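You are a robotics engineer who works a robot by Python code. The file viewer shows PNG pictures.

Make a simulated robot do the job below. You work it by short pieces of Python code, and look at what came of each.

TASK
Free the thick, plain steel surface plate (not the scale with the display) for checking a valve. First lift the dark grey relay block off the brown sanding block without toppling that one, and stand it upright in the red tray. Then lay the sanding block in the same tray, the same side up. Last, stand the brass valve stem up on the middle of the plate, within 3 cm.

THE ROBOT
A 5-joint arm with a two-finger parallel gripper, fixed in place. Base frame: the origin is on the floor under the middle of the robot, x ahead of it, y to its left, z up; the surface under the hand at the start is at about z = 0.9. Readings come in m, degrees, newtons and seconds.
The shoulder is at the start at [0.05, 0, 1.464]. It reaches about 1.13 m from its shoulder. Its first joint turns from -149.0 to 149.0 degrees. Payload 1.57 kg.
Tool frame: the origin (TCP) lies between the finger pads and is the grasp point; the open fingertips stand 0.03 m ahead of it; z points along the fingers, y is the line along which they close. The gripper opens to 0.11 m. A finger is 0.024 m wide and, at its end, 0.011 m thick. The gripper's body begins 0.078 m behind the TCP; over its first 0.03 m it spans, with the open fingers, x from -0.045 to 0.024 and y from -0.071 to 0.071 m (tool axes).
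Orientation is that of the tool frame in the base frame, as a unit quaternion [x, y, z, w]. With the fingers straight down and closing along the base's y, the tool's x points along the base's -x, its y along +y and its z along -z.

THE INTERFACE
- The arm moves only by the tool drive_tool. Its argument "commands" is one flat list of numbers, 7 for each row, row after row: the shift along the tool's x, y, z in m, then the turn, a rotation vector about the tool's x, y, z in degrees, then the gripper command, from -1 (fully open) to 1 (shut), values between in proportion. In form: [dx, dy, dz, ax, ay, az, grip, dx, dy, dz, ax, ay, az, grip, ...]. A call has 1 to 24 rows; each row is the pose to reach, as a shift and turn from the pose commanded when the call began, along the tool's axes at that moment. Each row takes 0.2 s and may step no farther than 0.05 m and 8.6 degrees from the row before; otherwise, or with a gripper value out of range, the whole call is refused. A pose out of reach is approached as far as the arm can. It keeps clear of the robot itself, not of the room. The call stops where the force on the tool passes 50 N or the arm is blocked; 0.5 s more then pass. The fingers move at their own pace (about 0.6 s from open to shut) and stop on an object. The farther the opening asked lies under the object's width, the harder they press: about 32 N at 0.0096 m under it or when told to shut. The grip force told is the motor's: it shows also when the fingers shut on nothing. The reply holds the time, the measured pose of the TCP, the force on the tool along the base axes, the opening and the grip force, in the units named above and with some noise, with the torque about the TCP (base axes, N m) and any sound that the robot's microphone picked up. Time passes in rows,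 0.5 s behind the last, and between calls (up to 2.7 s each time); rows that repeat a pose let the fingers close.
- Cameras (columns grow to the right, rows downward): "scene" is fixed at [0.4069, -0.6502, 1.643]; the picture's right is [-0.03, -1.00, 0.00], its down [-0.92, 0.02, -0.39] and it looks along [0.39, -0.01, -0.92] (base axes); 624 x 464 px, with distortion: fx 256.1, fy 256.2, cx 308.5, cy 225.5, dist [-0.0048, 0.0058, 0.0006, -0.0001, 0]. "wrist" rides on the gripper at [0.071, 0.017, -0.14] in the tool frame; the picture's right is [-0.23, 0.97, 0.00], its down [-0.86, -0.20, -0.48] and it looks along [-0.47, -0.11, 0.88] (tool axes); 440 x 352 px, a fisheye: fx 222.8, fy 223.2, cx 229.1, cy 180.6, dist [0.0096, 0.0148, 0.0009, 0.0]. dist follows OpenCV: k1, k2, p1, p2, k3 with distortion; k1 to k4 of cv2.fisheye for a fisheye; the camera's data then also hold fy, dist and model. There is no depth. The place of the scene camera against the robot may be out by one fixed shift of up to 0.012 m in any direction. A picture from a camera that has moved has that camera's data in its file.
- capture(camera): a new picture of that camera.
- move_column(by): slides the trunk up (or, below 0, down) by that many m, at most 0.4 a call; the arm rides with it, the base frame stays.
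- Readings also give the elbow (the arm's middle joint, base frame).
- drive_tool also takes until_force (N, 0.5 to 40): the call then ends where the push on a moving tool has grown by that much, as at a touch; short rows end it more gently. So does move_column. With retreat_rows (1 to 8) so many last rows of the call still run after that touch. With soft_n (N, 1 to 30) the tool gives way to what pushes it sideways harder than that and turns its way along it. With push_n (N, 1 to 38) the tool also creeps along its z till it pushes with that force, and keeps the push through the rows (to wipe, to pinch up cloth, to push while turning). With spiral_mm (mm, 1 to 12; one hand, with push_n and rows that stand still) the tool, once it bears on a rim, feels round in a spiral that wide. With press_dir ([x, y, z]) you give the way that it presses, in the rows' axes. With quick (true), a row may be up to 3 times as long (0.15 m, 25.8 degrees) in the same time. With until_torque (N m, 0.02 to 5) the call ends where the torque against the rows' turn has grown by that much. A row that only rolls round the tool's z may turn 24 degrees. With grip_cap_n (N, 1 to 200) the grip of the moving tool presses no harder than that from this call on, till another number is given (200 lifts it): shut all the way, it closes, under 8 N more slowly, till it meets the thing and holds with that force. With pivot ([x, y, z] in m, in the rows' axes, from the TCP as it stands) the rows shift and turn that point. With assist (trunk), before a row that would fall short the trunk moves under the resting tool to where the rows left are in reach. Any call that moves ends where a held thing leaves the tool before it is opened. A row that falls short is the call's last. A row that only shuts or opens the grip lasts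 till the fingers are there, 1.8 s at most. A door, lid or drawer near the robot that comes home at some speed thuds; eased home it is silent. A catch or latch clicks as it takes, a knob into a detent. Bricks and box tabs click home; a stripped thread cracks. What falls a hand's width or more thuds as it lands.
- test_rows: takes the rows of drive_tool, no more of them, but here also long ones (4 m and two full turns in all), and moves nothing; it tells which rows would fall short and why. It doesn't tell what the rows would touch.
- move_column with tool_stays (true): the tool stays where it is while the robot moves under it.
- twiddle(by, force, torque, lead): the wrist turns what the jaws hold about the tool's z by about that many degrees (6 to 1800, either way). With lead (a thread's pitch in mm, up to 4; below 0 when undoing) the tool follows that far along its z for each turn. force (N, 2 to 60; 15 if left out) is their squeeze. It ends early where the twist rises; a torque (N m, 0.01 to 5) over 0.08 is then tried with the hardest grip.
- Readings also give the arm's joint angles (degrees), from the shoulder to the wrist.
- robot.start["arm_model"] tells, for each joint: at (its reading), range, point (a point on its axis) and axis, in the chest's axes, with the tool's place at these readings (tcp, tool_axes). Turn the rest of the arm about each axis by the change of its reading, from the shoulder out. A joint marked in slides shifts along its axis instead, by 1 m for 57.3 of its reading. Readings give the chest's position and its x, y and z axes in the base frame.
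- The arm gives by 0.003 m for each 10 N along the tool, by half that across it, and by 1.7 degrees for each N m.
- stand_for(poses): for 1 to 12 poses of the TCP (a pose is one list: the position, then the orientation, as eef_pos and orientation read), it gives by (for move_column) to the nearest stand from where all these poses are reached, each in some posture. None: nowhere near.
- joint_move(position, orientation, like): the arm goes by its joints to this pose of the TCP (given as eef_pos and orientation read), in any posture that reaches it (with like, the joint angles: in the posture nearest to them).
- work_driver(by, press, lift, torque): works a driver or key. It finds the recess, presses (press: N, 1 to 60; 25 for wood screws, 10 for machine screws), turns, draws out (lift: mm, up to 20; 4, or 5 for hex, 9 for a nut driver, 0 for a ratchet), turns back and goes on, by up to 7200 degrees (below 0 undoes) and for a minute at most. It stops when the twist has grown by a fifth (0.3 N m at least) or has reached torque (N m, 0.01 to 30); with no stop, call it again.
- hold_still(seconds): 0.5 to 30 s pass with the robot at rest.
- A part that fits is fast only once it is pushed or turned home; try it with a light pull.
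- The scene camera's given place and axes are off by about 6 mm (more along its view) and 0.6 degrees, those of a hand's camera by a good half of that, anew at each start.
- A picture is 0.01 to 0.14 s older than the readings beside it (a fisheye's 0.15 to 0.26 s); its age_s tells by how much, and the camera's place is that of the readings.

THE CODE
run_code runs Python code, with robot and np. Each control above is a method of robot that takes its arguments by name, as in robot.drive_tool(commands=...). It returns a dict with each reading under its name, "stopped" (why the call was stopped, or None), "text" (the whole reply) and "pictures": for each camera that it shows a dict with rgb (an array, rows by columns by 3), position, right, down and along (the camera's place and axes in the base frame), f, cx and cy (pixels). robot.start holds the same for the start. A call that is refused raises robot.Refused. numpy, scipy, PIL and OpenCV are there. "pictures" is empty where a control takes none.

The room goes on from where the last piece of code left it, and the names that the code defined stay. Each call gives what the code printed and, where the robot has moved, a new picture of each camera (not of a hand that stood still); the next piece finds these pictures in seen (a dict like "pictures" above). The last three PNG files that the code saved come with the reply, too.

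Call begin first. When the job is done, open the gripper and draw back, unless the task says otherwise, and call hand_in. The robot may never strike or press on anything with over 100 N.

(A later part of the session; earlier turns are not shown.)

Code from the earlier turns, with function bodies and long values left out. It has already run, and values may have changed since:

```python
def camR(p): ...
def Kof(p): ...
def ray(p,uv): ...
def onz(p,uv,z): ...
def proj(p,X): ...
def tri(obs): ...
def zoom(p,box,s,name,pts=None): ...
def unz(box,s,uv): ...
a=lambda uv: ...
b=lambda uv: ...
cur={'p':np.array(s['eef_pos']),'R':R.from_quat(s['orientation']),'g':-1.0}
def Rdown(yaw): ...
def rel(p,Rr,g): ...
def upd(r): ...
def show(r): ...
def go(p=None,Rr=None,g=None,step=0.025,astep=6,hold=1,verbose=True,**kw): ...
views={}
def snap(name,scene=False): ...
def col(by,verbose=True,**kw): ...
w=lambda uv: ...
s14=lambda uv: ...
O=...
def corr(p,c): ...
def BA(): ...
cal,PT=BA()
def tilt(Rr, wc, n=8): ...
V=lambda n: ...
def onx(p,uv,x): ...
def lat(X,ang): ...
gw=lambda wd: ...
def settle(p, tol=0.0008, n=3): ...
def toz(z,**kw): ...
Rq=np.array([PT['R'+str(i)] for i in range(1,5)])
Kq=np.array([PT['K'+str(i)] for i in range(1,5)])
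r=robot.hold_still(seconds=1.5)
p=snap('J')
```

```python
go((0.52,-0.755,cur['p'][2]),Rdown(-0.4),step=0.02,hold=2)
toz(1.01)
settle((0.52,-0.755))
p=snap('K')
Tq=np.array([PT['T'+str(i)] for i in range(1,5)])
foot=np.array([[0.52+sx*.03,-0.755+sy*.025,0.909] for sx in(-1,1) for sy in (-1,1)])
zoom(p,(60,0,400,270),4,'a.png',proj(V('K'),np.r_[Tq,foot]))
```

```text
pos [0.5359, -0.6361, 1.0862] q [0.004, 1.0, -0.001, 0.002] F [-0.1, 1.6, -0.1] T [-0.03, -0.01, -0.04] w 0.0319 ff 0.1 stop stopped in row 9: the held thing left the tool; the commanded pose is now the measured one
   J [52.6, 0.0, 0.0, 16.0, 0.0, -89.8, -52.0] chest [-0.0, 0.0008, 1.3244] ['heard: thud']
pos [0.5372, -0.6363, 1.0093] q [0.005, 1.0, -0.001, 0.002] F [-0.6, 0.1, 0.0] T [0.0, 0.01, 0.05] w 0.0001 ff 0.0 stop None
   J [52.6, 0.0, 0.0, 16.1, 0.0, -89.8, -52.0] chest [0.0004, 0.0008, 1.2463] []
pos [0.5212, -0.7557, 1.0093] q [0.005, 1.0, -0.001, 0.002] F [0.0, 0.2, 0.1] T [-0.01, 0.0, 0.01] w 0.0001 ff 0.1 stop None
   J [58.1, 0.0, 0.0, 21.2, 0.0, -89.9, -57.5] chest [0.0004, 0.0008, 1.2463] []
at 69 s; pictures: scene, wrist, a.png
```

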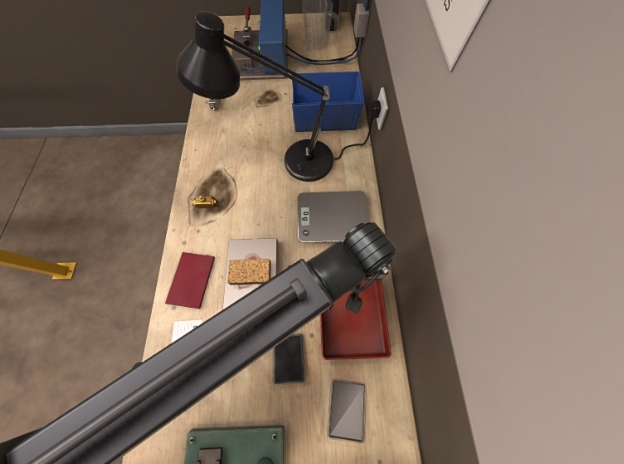

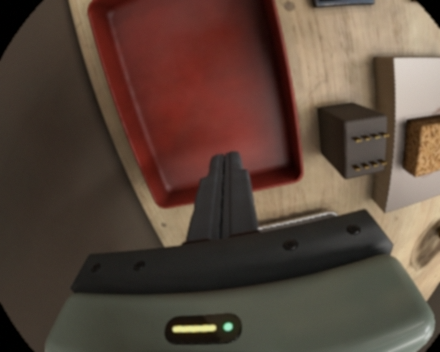

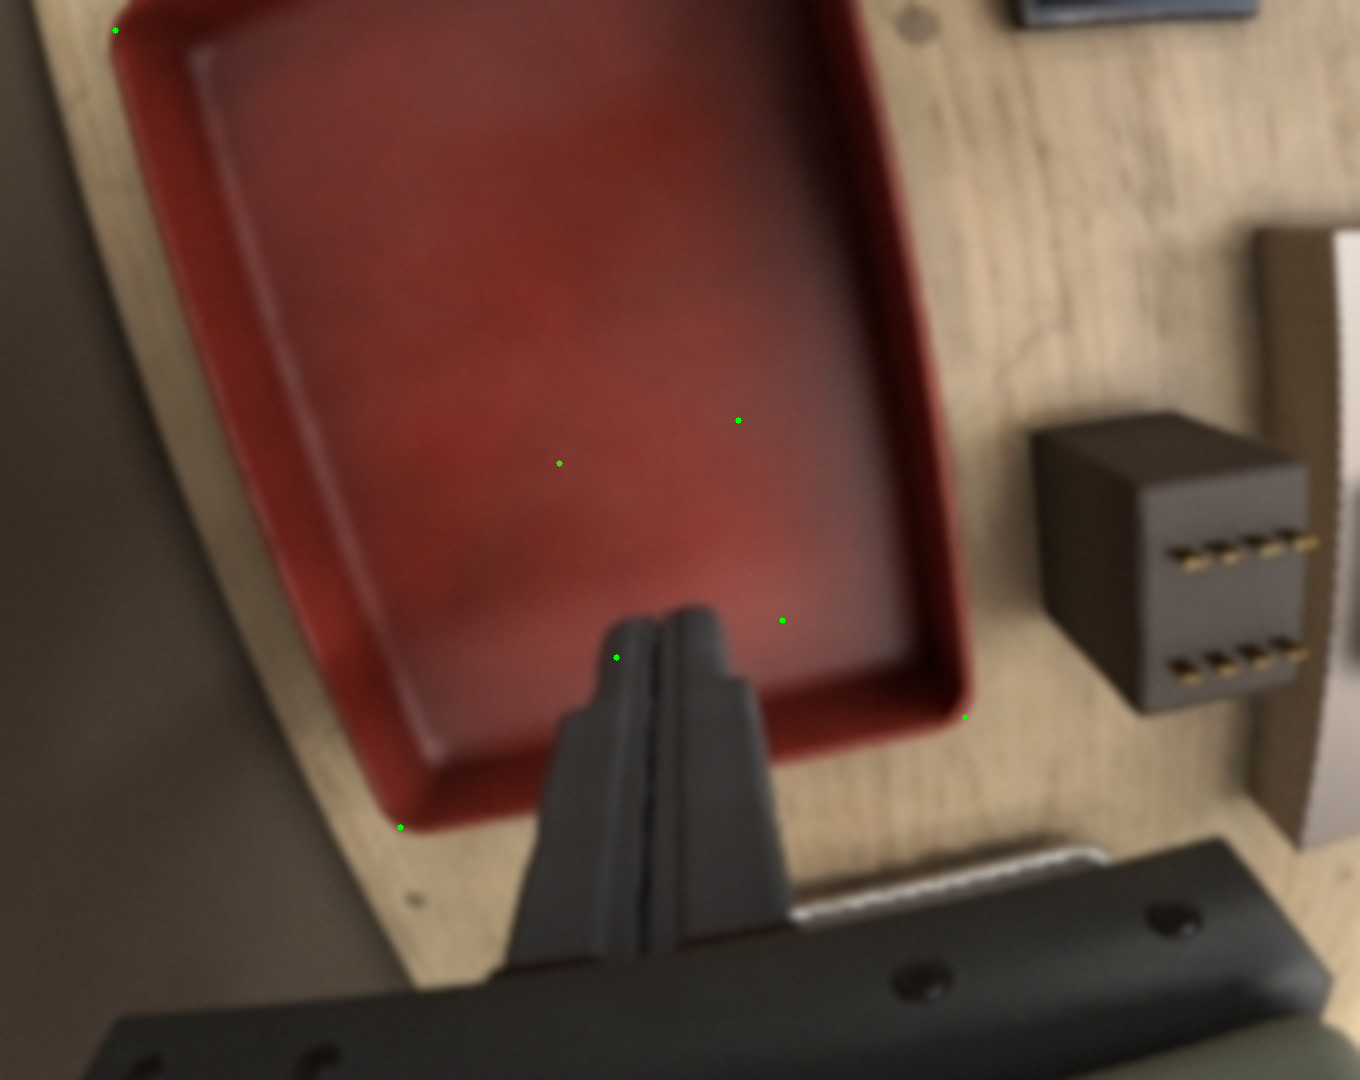

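```python
class Halt(Exception): pass
_go,_col=go,col
def go(*a_,ok=False,**k):
    r=_go(*a_,**k)
    if r['stopped'] and not ok: raise Halt(r['stopped'])
    return r
def col(*a_,ok=False,**k):
    r=_col(*a_,**k)
    if r['stopped'] and not ok: raise Halt(r['stopped'])
    return r
toz(1.08)
go(g=gw(0.09),hold=4)
go((0.535,-0.625,cur['p'][2]),Rdown(0),hold=2); snap('L')
go(None,Rdown(-90),hold=2); snap('M')
go(None,Rdown(0),hold=2)
go((0.59,-0.625,cur['p'][2]),Rdown(0),hold=2); snap('N')
for n,f in zip('LMN','abc'): zoom(views[n],(130,50,350,230),5,f+'.png')
```

```text
pos [0.5205, -0.7561, 1.0804] q [0.005, 1.0, -0.001, 0.002] F [-0.7, 0.5, 0.5] T [0.0, 0.01, -0.02] w 0.0001 ff 0.0 stop None
   J [58.1, 0.0, 0.0, 21.2, 0.1, -89.9, -57.5] chest [-0.0006, -0.001, 1.32] []
pos [0.5205, -0.7561, 1.0805] q [0.005, 1.0, -0.001, 0.002] F [0.0, 0.0, -0.2] T [0.0, -0.02, 0.03] w 0.0901 ff 0.0 stop None
   J [58.1, 0.0, 0.0, 21.2, 0.0, -89.8, -57.5] chest [-0.0007, -0.0009, 1.32] []
pos [0.5361, -0.6263, 1.0815] q [0.002, 1.0, 0.001, -0.002] F [-0.9, 1.0, -0.4] T [-0.03, 0.0, -0.04] w 0.0901 ff 0.0 stop None
   J [52.1, 0.0, 0.0, 15.7, -0.2, -90.3, -52.0] chest [-0.0007, -0.001, 1.3202] []
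pos [0.5361, -0.6259, 1.0815] q [0.707, 0.707, -0.001, 0.0] F [0.1, -0.1, -0.7] T [0.0, -0.02, 0.03] w 0.0901 ff 0.0 stop None
   J [52.1, 0.0, 0.0, 15.6, -0.1, -90.0, 37.9] chest [-0.0007, -0.001, 1.3202] []
pos [0.5361, -0.6262, 1.0816] q [-0.001, 1.0, 0.002, -0.003] F [-0.1, 0.4, 0.4] T [-0.04, 0.0, 0.02] w 0.0901 ff 0.0 stop None
   J [52.1, 0.0, 0.0, 15.7, -0.2, -90.3, -52.2] chest [-0.0007, -0.0009, 1.3202] []
pos [0.5901, -0.6268, 1.0813] q [0.001, 1.0, 0.001, -0.003] F [-0.2, 0.4, -0.2] T [-0.01, -0.02, 0.0] w 0.0901 ff 0.0 stop None
   J [49.1, 0.0, 0.0, 17.7, -0.2, -90.4, -49.0] chest [-0.0007, -0.0009, 1.3202] []
at 84 s; pictures: scene, wrist, a.png, b.png, c.png
```

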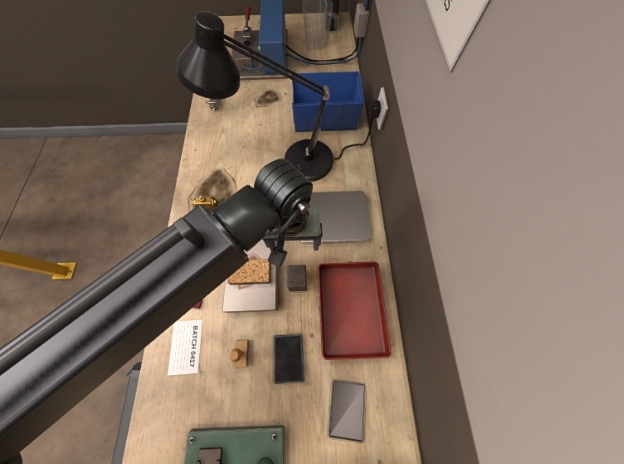

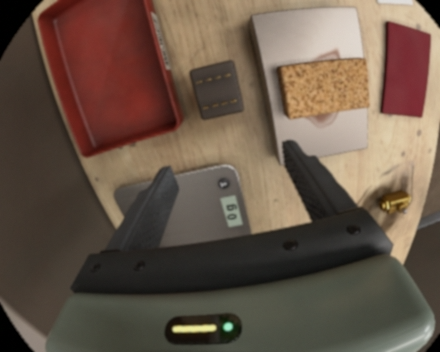

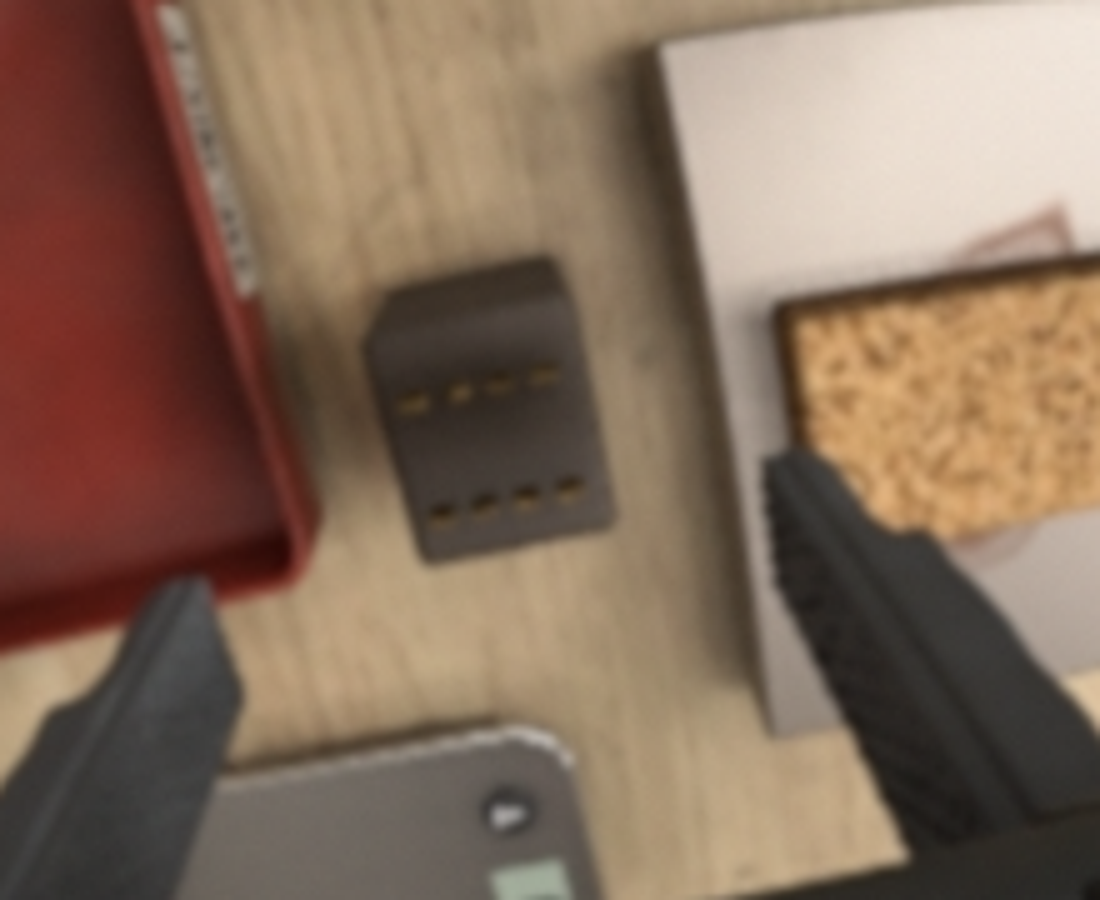

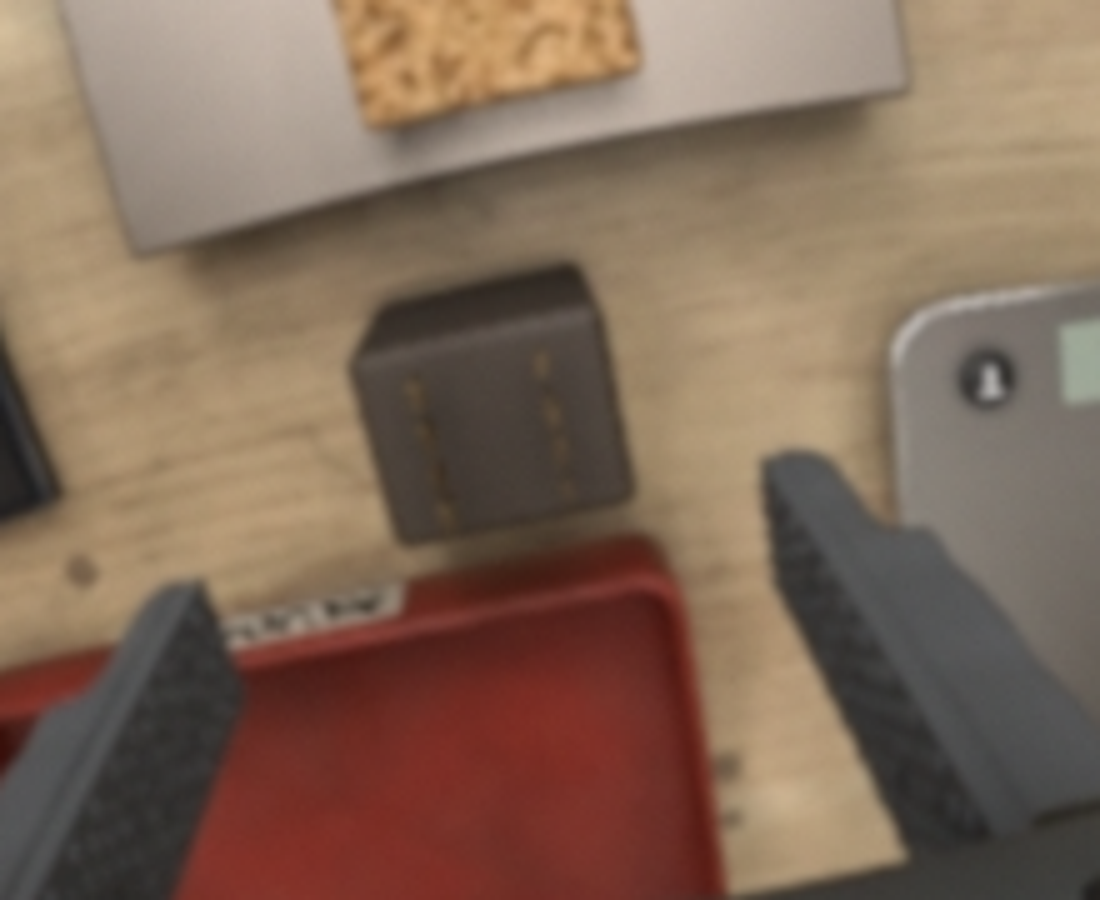

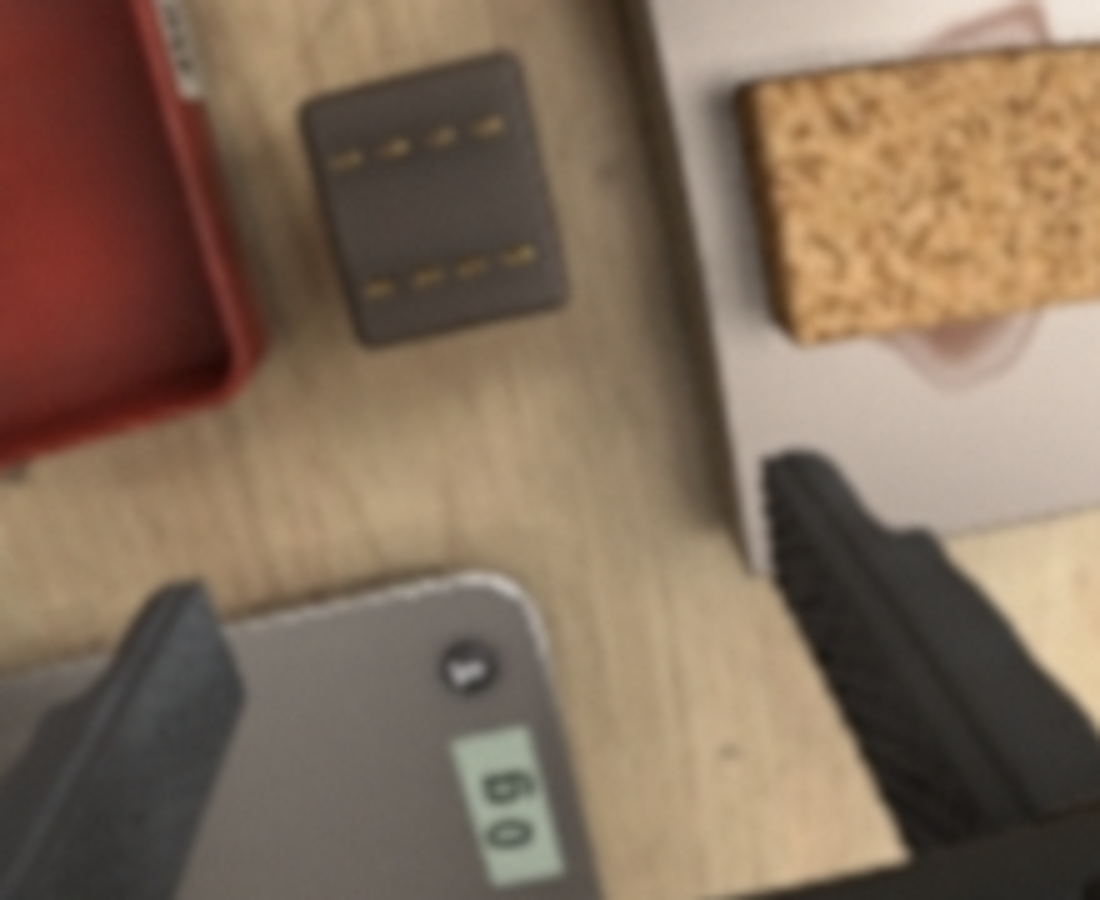

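```python
z5=lambda uv:unz((130,50),5,uv); zk=lambda uv:unz((60,0),4,uv)
O['Q1']=dict(L=z5((572,302)),M=z5((350,362)),N=z5((513,48)),K=zk((1307,465)))
O['Q2']=dict(L=z5((364,346)),M=z5((400,548)),N=z5((299,103)),K=zk((1142,487)))
O['Q3']=dict(L=z5((424,567)),M=z5((637,497)),N=z5((364,351)),K=zk((1143,716)))
O['Q4']=dict(L=z5((617,524)),M=z5((598,309)),N=z5((570,302)))
O['P2'].update(L=z5((660,44)),M=z5((135,253)),K=zk((1335,231)))
O['P3'].update(L=z5((774,738)),M=z5((909,88)),K=zk((1302,848)),N=z5((753,574)))
O['K2'].update(L=z5((790,311)),M=z5((366,131)),N=z5((748,86)))
O['K3'].update(M=z5((642,68)),N=z5((800,346)))
O['d1'].update(M=z5((80,571)),K=zk((915,23)))
O['d6'].update(N=z5((730,751)))
O['Qb1']=dict(L=z5((551,254)),M=z5((383,303)),K=zk((1170,410)))
O['Qb2']=dict(L=z5((388,292)),K=zk((1031,433)))
cal,PT=BA()
for k,v in PT.items(): print(k,v)
def rect(g):
    Q=np.array([PT[g+str(i)] for i in range(1,5)])
    e1=(Q[3]-Q[0]+Q[2]-Q[1])/2;e2=(Q[0]-Q[1]+Q[3]-Q[2])/2
    print(g,Q.mean(0),np.linalg.norm(e1),np.linalg.norm(e2),np.degrees(np.arctan2(e1[1],e1[0])),np.degrees(np.arctan2(-e2[0],e2[1])))
for g in 'PQKT': rect(g)
```

```text
cal [ 0.0004 -0.0002 -0.0001 -0.0047 -0.0024  0.0009  0.0075  0.0018 -0.0037
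  0.0132  0.0033 -0.0086] rms 0.4200045217545583
P1 [ 0.458  -0.4298  0.947 ]
P2 [ 0.4576 -0.5664  0.9449]
P3 [ 0.6535 -0.5669  0.9462]
P4 [ 0.6546 -0.4295  0.946 ]
R1 [ 0.5274 -0.4741  1.0439]
R2 [ 0.5272 -0.5208  1.0443]
R3 [ 0.5843 -0.5219  1.0456]
R4 [ 0.585  -0.474   1.0442]
K1 [ 0.5254 -0.444   0.9694]
K2 [ 0.5245 -0.5523  0.9655]
K3 [ 0.5858 -0.5521  0.9735]
K4 [ 0.5861 -0.444   0.9758]
d1 [ 0.3912 -0.6594  0.9049]
d2 [ 0.4747 -0.2801  0.9082]
d3 [ 0.6655 -0.2786  0.9035]
d4 [ 0.7023 -0.317   0.9022]
d5 [ 0.7164 -0.5044  0.9056]
d6 [ 0.7385 -0.5765  0.9045]
T1 [ 0.3395 -0.6885  0.9445]
T2 [ 0.3403 -0.8525  0.9402]
T3 [ 0.5738 -0.8533  0.9388]
T4 [ 0.5726 -0.6883  0.945 ]
Q1 [ 0.5089 -0.6024  0.9758]
Q2 [ 0.5079 -0.6489  0.9764]
Q3 [ 0.5651 -0.6493  0.9756]
Q4 [ 0.5648 -0.6028  0.9754]
Qb1 [ 0.5089 -0.6023  0.9066]
Qb2 [ 0.508  -0.6499  0.9113]
P [ 0.5559 -0.4981  0.946 ] 0.19625865566017014 0.13700301345869134 -0.03646153125132718 -0.314042336379689
Q [ 0.5367 -0.6258  0.9758] 0.0565316811404632 0.04644401925788453 -0.3961773811476703 -0.4415395434364734
K [ 0.5554 -0.4981  0.971 ] 0.061410760259241415 0.10822287245788592 0.10740247600527243 -0.303196891128225
T [ 0.4566 -0.7706  0.9421] 0.23328452895236745 0.16451673841778836 -0.07968037762349175 0.3477426630906007
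at 84 s; pictures: none, as the robot has not moved
```

```python
print('tray floor',onz(V('K'),zk([(905,655),(435,765),(195,50)]),0.908))
go((0.5367,-0.6258,cur['p'][2]),Rdown(-90.4),g=gw(0.085),hold=2)
toz(1.025)
settle((0.5367,-0.6258))
toz(0.944,until_force=4)
settle((0.5367,-0.6258))
p=snap('O'); zoom(p,(110,80,350,270),5,'a.png')
```

```text
tray floor [[ 0.5693 -0.6954  0.908 ]
 [ 0.5721 -0.8479  0.908 ]
 [ 0.3417 -0.8466  0.908 ]]
pos [0.5378, -0.6276, 1.0807] q [0.711, 0.703, -0.001, -0.002] F [0.3, -0.2, -0.6] T [-0.03, -0.02, 0.01] w 0.0851 ff 0.1 stop None
   J [52.1, 0.0, 0.0, 15.7, -0.1, -90.2, 38.6] chest [-0.0008, -0.0009, 1.3202] []
pos [0.537, -0.6257, 1.0242] q [0.711, 0.704, -0.001, -0.002] F [0.2, 0.4, -0.4] T [-0.01, -0.01, 0.01] w 0.0851 ff 0.1 stop None
   J [52.1, 0.0, 0.0, 15.7, -0.1, -90.2, 38.5] chest [0.0005, 0.001, 1.2622] []
pos [0.537, -0.6257, 1.0242] q [0.711, 0.704, -0.001, -0.002] F [0.4, 0.3, 0.4] T [0.01, 0.01, -0.05] w 0.0851 ff 0.0 stop None
   J [52.1, 0.0, 0.0, 15.7, -0.1, -90.2, 38.5] chest [0.0005, 0.001, 1.2623] []
pos [0.5379, -0.6269, 0.9443] q [0.711, 0.704, -0.001, -0.002] F [-0.2, 0.1, 0.4] T [0.03, 0.04, 0.0] w 0.0851 ff 0.0 stop None
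   J [52.1, 0.0, 0.0, 15.7, -0.1, -90.2, 38.5] chest [0.0002, 0.0003, 1.1829] []
pos [0.5369, -0.6258, 0.9436] q [0.711, 0.704, -0.001, -0.002] F [-0.2, 0.0, 0.2] T [0.0, 0.01, -0.03] w 0.0851 ff 0.1 stop None
   J [52.1, 0.0, 0.0, 15.7, -0.1, -90.2, 38.5] chest [0.0002, 0.0003, 1.183] []
at 98 s; pictures: scene, wrist, a.png
```

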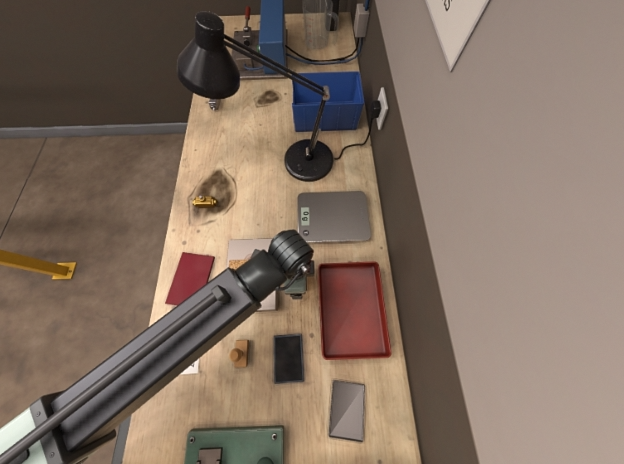

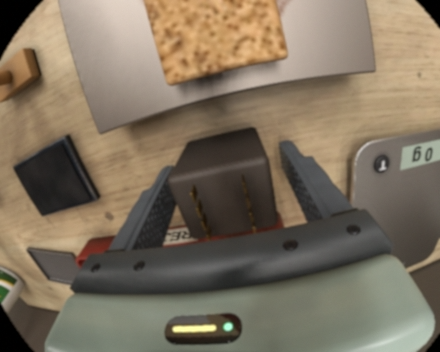

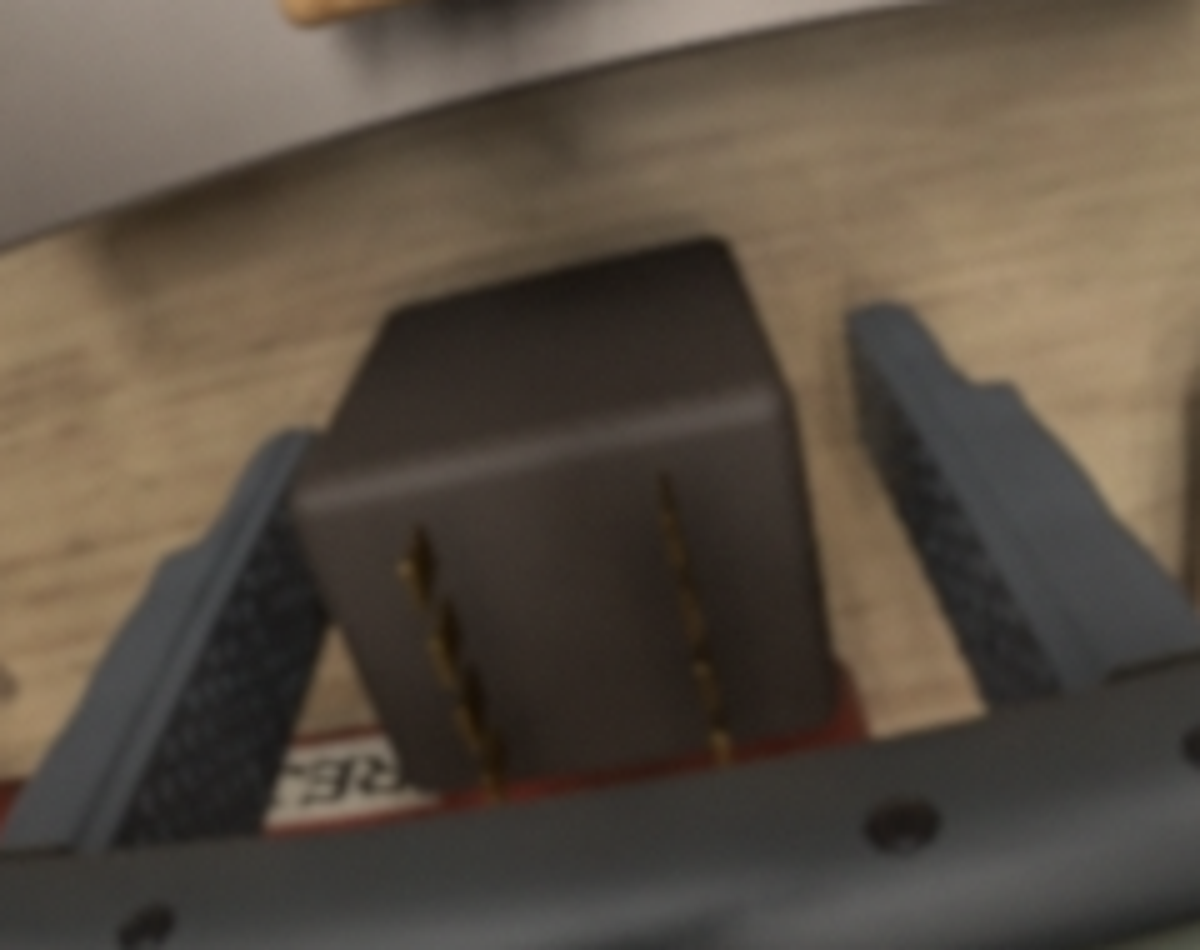

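```python
go(g=gw(0.068),hold=3)
go(g=1,hold=8,grip_cap_n=200)
snap('O2')
col(0.012,until_force=15)
r=robot.hold_still(seconds=3);upd(r);show(r)
toz(0.997)
r=robot.hold_still(seconds=2);upd(r);show(r)
p=snap('O3'); zoom(views['O2'],(110,80,350,270),4,'a.png'); zoom(p,(110,80,350,270),4,'b.png')
```

```text
pos [0.5369, -0.6258, 0.9436] q [0.711, 0.704, -0.001, -0.002] F [0.0, -0.6, 0.3] T [0.0, -0.02, -0.01] w 0.0682 ff 0.0 stop None
   J [52.1, 0.0, 0.0, 15.7, -0.1, -90.2, 38.5] chest [0.0002, 0.0003, 1.183] []
pos [0.537, -0.6258, 0.9437] q [0.711, 0.704, -0.001, -0.002] F [1.3, -0.4, -0.2] T [-0.01, 0.0, 0.0] w 0.0595 ff 32.1 stop None
   J [52.1, 0.0, 0.0, 15.7, -0.1, -90.2, 38.5] chest [0.0002, 0.0003, 1.183] []
pos [0.5381, -0.6263, 0.9584] q [0.711, 0.704, -0.001, -0.002] F [-1.0, 0.2, -1.5] T [-0.01, 0.02, 0.0] w 0.0595 ff 31.9 stop None
   J [52.1, 0.0, 0.0, 15.7, -0.1, -90.2, 38.5] chest [0.0002, 0.0002, 1.1953] []
pos [0.5381, -0.6263, 0.9583] q [0.711, 0.704, -0.001, -0.002] F [-0.2, 0.3, -1.7] T [0.04, 0.0, -0.01] w 0.0595 ff 31.8 stop None
   J [52.1, 0.0, 0.0, 15.7, -0.1, -90.2, 38.5] chest [0.0002, 0.0002, 1.1951] []
pos [0.5365, -0.6264, 0.9957] q [0.711, 0.704, -0.001, -0.002] F [-0.1, 0.2, -1.0] T [0.0, -0.03, 0.02] w 0.0595 ff 31.7 stop None
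   J [52.1, 0.0, 0.0, 15.7, -0.1, -90.2, 38.5] chest [-0.0005, -0.0004, 1.2337] []
pos [0.5365, -0.6264, 0.9957] q [0.711, 0.704, -0.001, -0.002] F [-0.8, -0.6, -1.5] T [-0.02, 0.02, 0.02] w 0.0596 ff 31.8 stop None
   J [52.1, 0.0, 0.0, 15.7, -0.1, -90.2, 38.5] chest [-0.0005, -0.0004, 1.2336] []
at 110 s; pictures: scene, wrist, a.png, b.png
```

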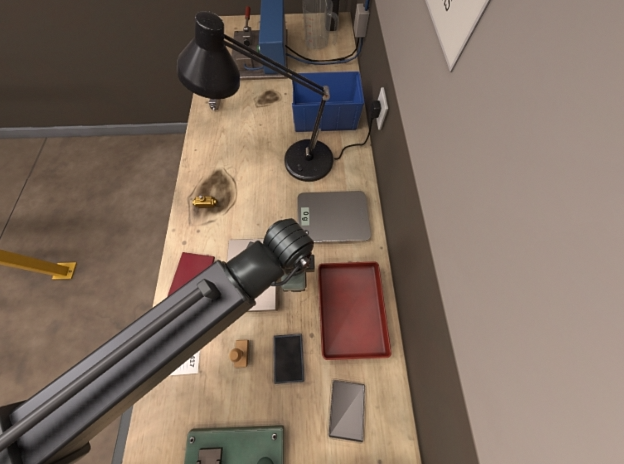

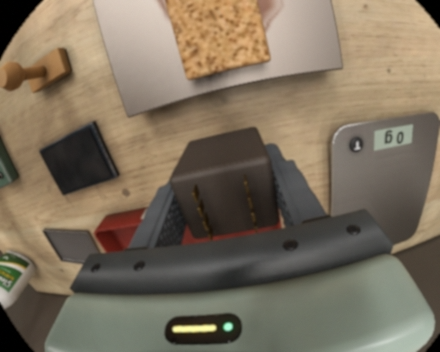

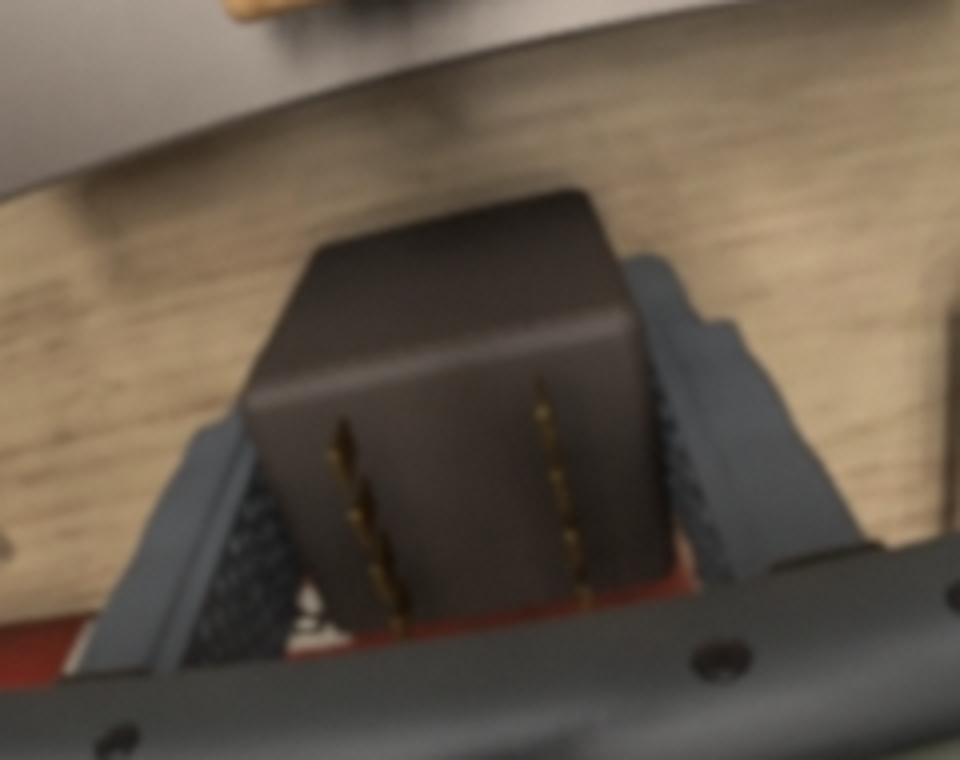

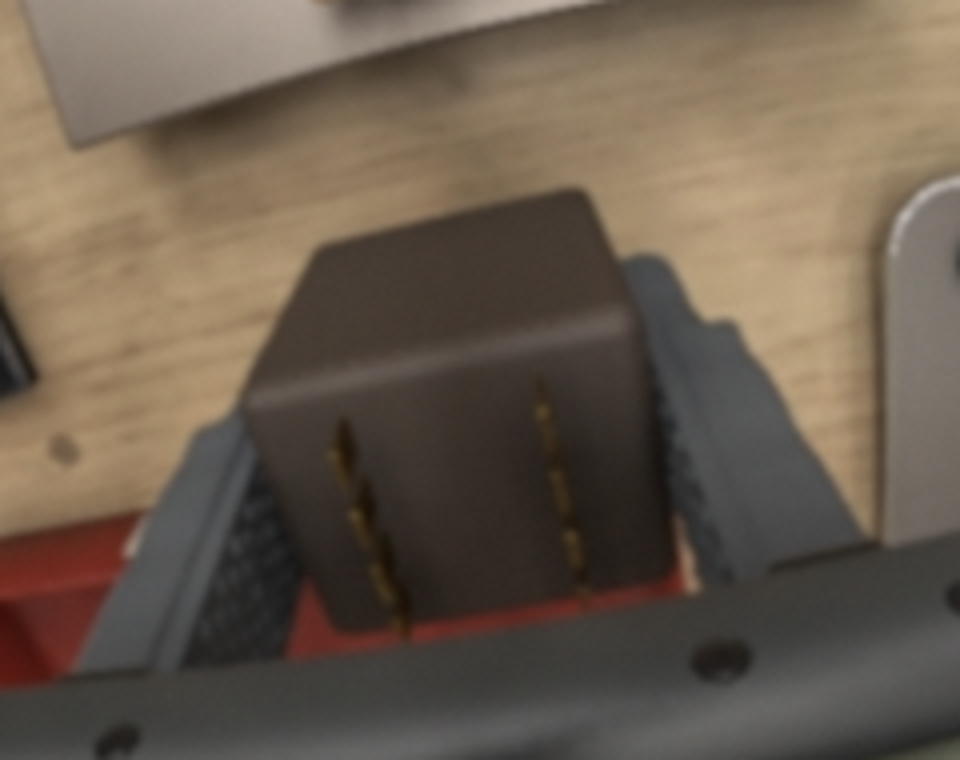

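```python
go((0.52,-0.759,cur['p'][2]),step=0.008,hold=2)
go(None,Rdown(-0.4),astep=4,hold=2)
settle((0.521,-0.759))
p=snap('P')
foot=np.array([[0.521+sx*.025,-0.759+sy*.03,0.909] for sx in(-1,1) for sy in (-1,1)])
zoom(p,(60,0,400,270),4,'a.png',proj(V('P'),np.r_[Tq,foot]))
```

```text
pos [0.52, -0.7586, 0.9957] q [0.711, 0.704, -0.001, -0.002] F [-0.1, 1.0, -1.7] T [0.0, 0.0, -0.01] w 0.0596 ff 32.0 stop None
   J [58.2, 0.0, 0.0, 21.4, -0.1, -90.2, 32.4] chest [-0.0005, -0.0004, 1.2336] []
pos [0.5207, -0.7586, 0.997] q [0.007, 1.0, 0.001, -0.002] F [-0.2, -0.2, -1.5] T [0.0, 0.01, -0.02] w 0.0596 ff 32.0 stop None
   J [58.1, 0.0, 0.0, 21.4, -0.1, -90.2, -57.4] chest [-0.0005, -0.0005, 1.2336] []
pos [0.5206, -0.7587, 0.997] q [0.007, 1.0, 0.001, -0.001] F [0.1, -0.6, -0.8] T [0.01, -0.02, 0.03] w 0.0596 ff 32.0 stop None
   J [58.1, 0.0, 0.0, 21.4, -0.1, -90.2, -57.4] chest [-0.0005, -0.0005, 1.2336] []
at 121 s; pictures: scene, wrist, a.png
```

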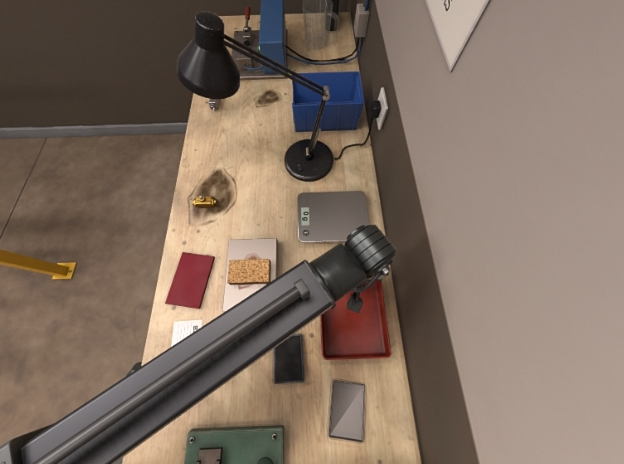

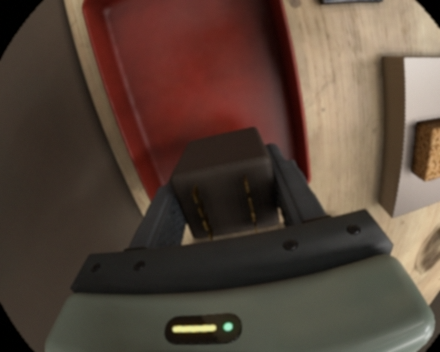

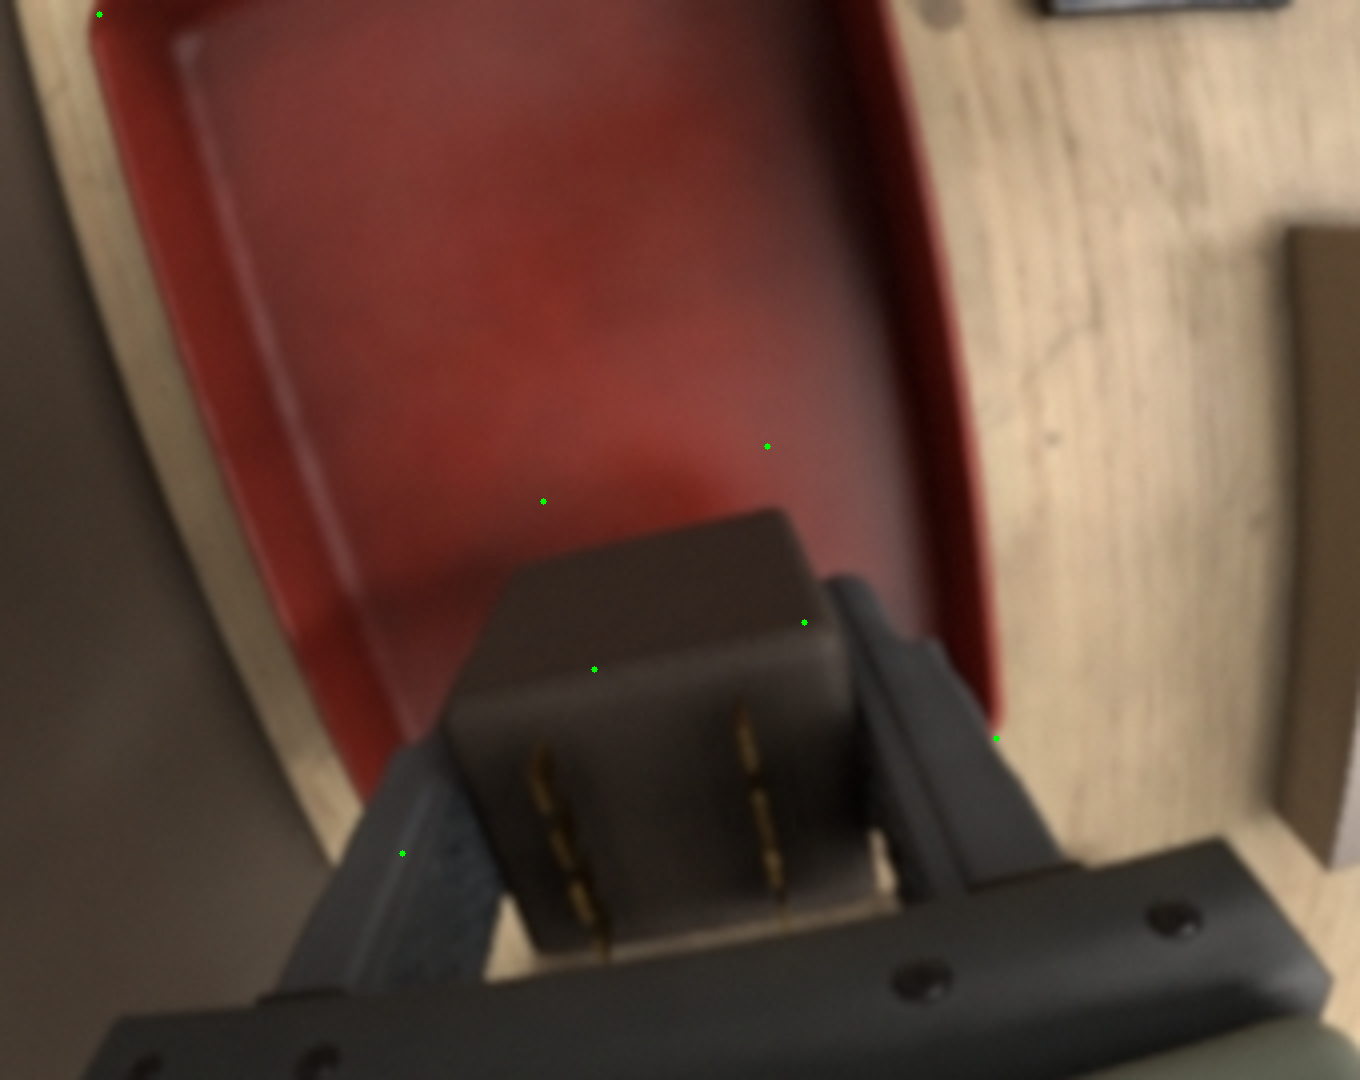

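```python
def touchdown(zmin,step=0.002,thr=2.5):
    r=robot.hold_still(seconds=1.0);upd(r);f0=r['force'][2]
    while cur['last']['eef_pos'][2]>zmin:
        r=col(-step,until_force=4,ok=True,verbose=False);st=r['stopped']
        r=robot.hold_still(seconds=0.8);upd(r)
        print(r['eef_pos'],r['force'],r['chest position'][2],r['width'],st)
        if st or r['force'][2]-f0>thr: return True
    return False
toz(0.956,until_force=4)
print(touchdown(0.940))
```

```text
pos [0.5216, -0.759, 0.9546] q [0.007, 1.0, 0.001, -0.001] F [-0.7, -0.4, -1.2] T [-0.03, 0.02, -0.02] w 0.0596 ff 32.2 stop None
   J [58.2, 0.0, 0.0, 21.4, -0.1, -90.2, -57.4] chest [-0.0006, -0.0004, 1.1927] []
[0.5217, -0.7602, 0.9527] [-0.5, -0.6, -2.0] 1.192 0.0596 None
[0.5204, -0.7594, 0.951] [-1.3, -1.3, -1.5] 1.1895 0.0596 None
[0.5205, -0.7591, 0.9499] [0.6, -0.3, -0.7] 1.1877 0.0596 the force on the tool changed by as much as was asked; the commanded pose is now the measured one
True
at 129 s; pictures: scene, wrist
```

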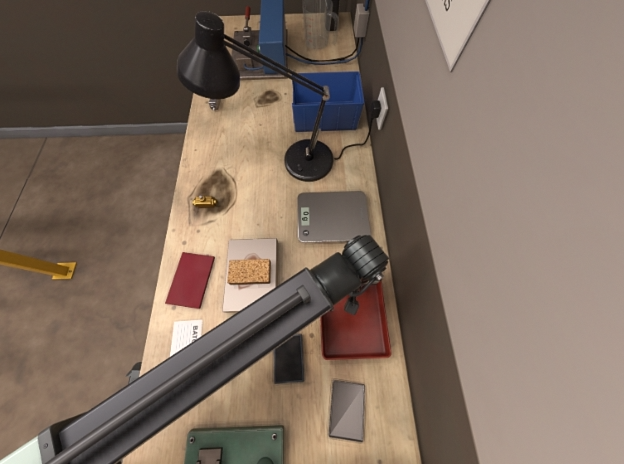

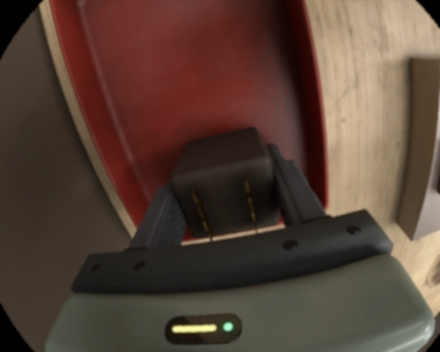

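```python
for i in range(3):
    col(-0.001,until_force=8,ok=True,verbose=False)
    r=robot.hold_still(seconds=1.0);upd(r);print(r['eef_pos'],r['force'],r['chest position'][2])
    if r['force'][2]>0.8: break
if r['force'][2]>0.8:
    go(g=gw(0.072),hold=5)
    toz(1.04,until_force=5)
    toz(1.09)
    p=snap('Q'); zoom(p,(60,0,400,270),4,'a.png')
```

```text
[0.5205, -0.7591, 0.9498] [0.2, 0.1, -1.5] 1.1877
[0.5205, -0.7593, 0.9499] [0.6, -0.4, -2.2] 1.1877
[0.5205, -0.7593, 0.9498] [-0.1, -0.1, -1.7] 1.1877
at 135 s; pictures: scene, wrist
```

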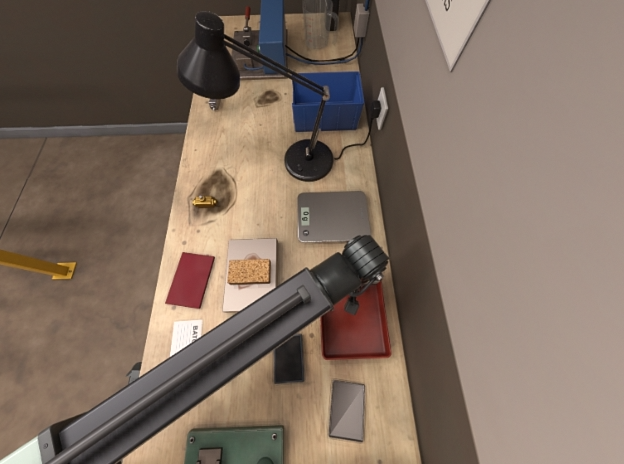

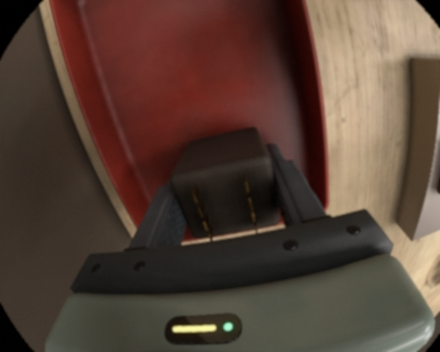

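```python
for i in range(3):
    r=col(-0.002,until_force=8,ok=True,verbose=False);st=r['stopped']
    r=robot.hold_still(seconds=1.5);upd(r);print(r['eef_pos'],r['force'],r['wrist_torque'],r['chest position'][2],st)
    if r['force'][2]>0.8 or st: break
```

```text
[0.5206, -0.7595, 0.9499] [-0.3, 0.5, -1.7] [-0.01, 0.02, 0.0] 1.1877 the force on the tool changed by as much as was asked; the commanded pose is now the measured one
at 138 s; pictures: scene, wrist
```

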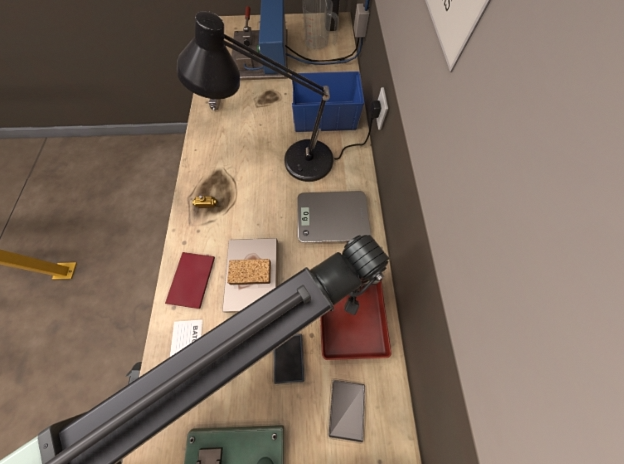

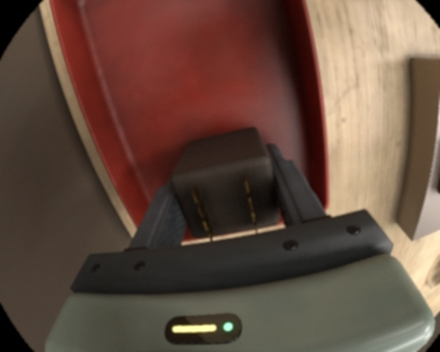

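```python
go(g=gw(0.072),hold=5)
toz(1.04,until_force=5)
toz(1.09)
p=snap('Q'); zoom(p,(60,0,400,270),4,'a.png')
```

```text
pos [0.5206, -0.7595, 0.95] q [0.007, 1.0, 0.001, -0.001] F [-0.7, -0.2, 0.3] T [-0.01, 0.01, -0.02] w 0.0719 ff 0.1 stop None
   J [58.2, 0.0, 0.0, 21.5, -0.1, -90.2, -57.5] chest [0.0012, 0.0007, 1.1877] []
pos [0.5215, -0.76, 1.0386] q [0.007, 1.0, 0.001, -0.001] F [-0.1, 0.5, 0.5] T [0.01, -0.02, -0.01] w 0.0719 ff 0.0 stop None
   J [58.2, 0.0, 0.0, 21.5, -0.1, -90.2, -57.5] chest [-0.0006, -0.0004, 1.2767] []
pos [0.521, -0.7601, 1.0903] q [0.007, 1.0, 0.001, -0.001] F [-0.5, 0.9, 0.0] T [-0.01, 0.02, 0.0] w 0.0719 ff 0.1 stop None
   J [58.2, 0.0, 0.0, 21.4, -0.1, -90.2, -57.4] chest [-0.0, -0.0001, 1.3277] []
at 147 s; pictures: scene, wrist, a.png
```

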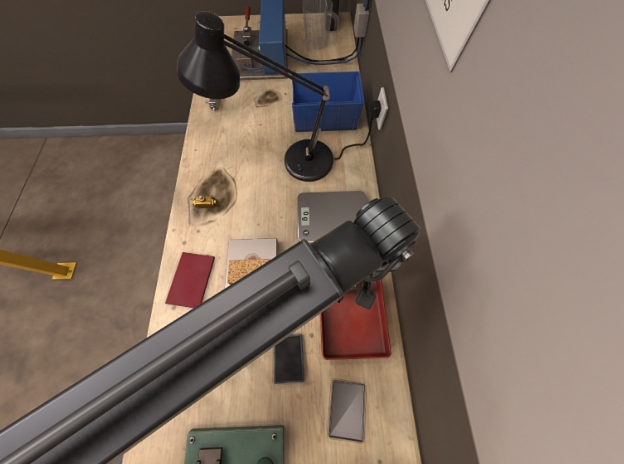

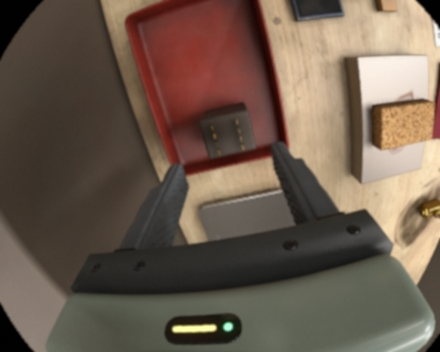

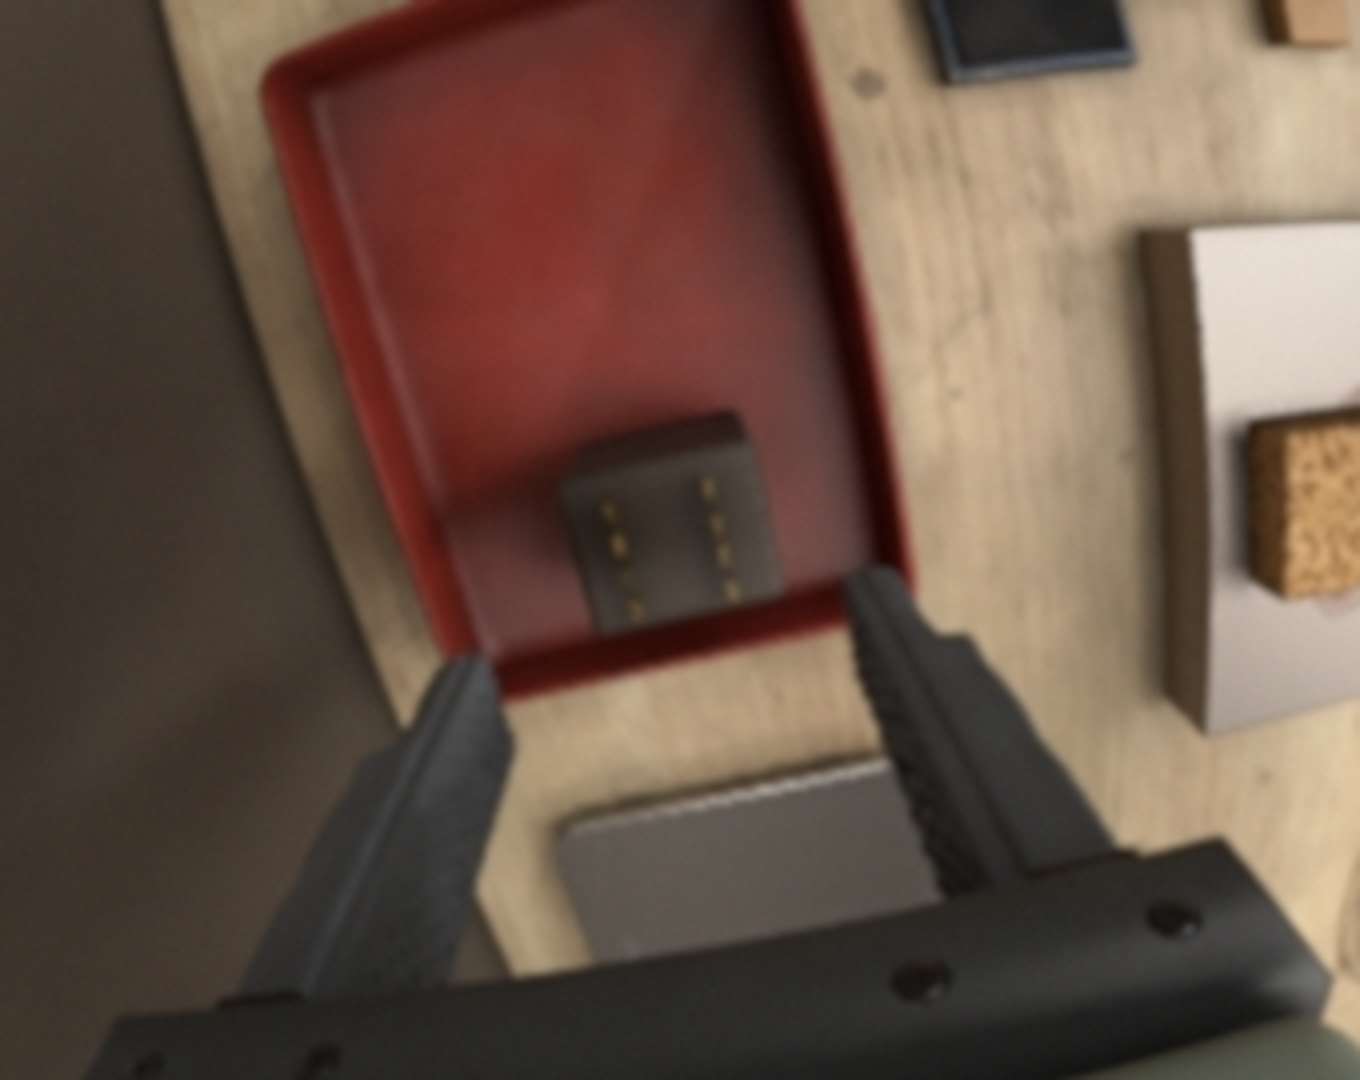

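```python
go((0.5555,-0.498,cur['p'][2]),Rdown(-90),g=gw(0.09),hold=2)
toz(1.03)
settle((0.5555,-0.498))
p=snap('R')
Kq=np.array([PT['K'+str(i)] for i in range(1,5)])
zoom(p,(110,40,350,270),5,'a.png',proj(V('R'),Kq))
```

```text
pos [0.557, -0.4979, 1.0902] q [0.709, 0.705, -0.001, -0.002] F [0.0, 0.2, 0.3] T [-0.01, 0.0, 0.02] w 0.0896 ff 0.1 stop None
   J [44.5, 0.0, 0.0, 11.0, -0.2, -90.2, 45.9] chest [-0.0004, -0.0006, 1.3282] []
pos [0.5561, -0.4976, 1.0285] q [0.709, 0.705, -0.001, -0.002] F [-0.4, -0.4, 0.2] T [-0.01, 0.01, -0.03] w 0.0896 ff 0.0 stop None
   J [44.5, 0.0, 0.0, 11.0, -0.1, -90.3, 45.8] chest [-0.0004, 0.0007, 1.2668] []
pos [0.5562, -0.4977, 1.0286] q [0.709, 0.705, -0.001, -0.002] F [0.4, -0.2, 0.7] T [-0.02, -0.02, -0.01] w 0.0896 ff 0.1 stop None
   J [44.5, 0.0, 0.0, 11.0, -0.1, -90.3, 45.8] chest [-0.0004, 0.0007, 1.2669] []
at 153 s; pictures: scene, wrist, a.png
```

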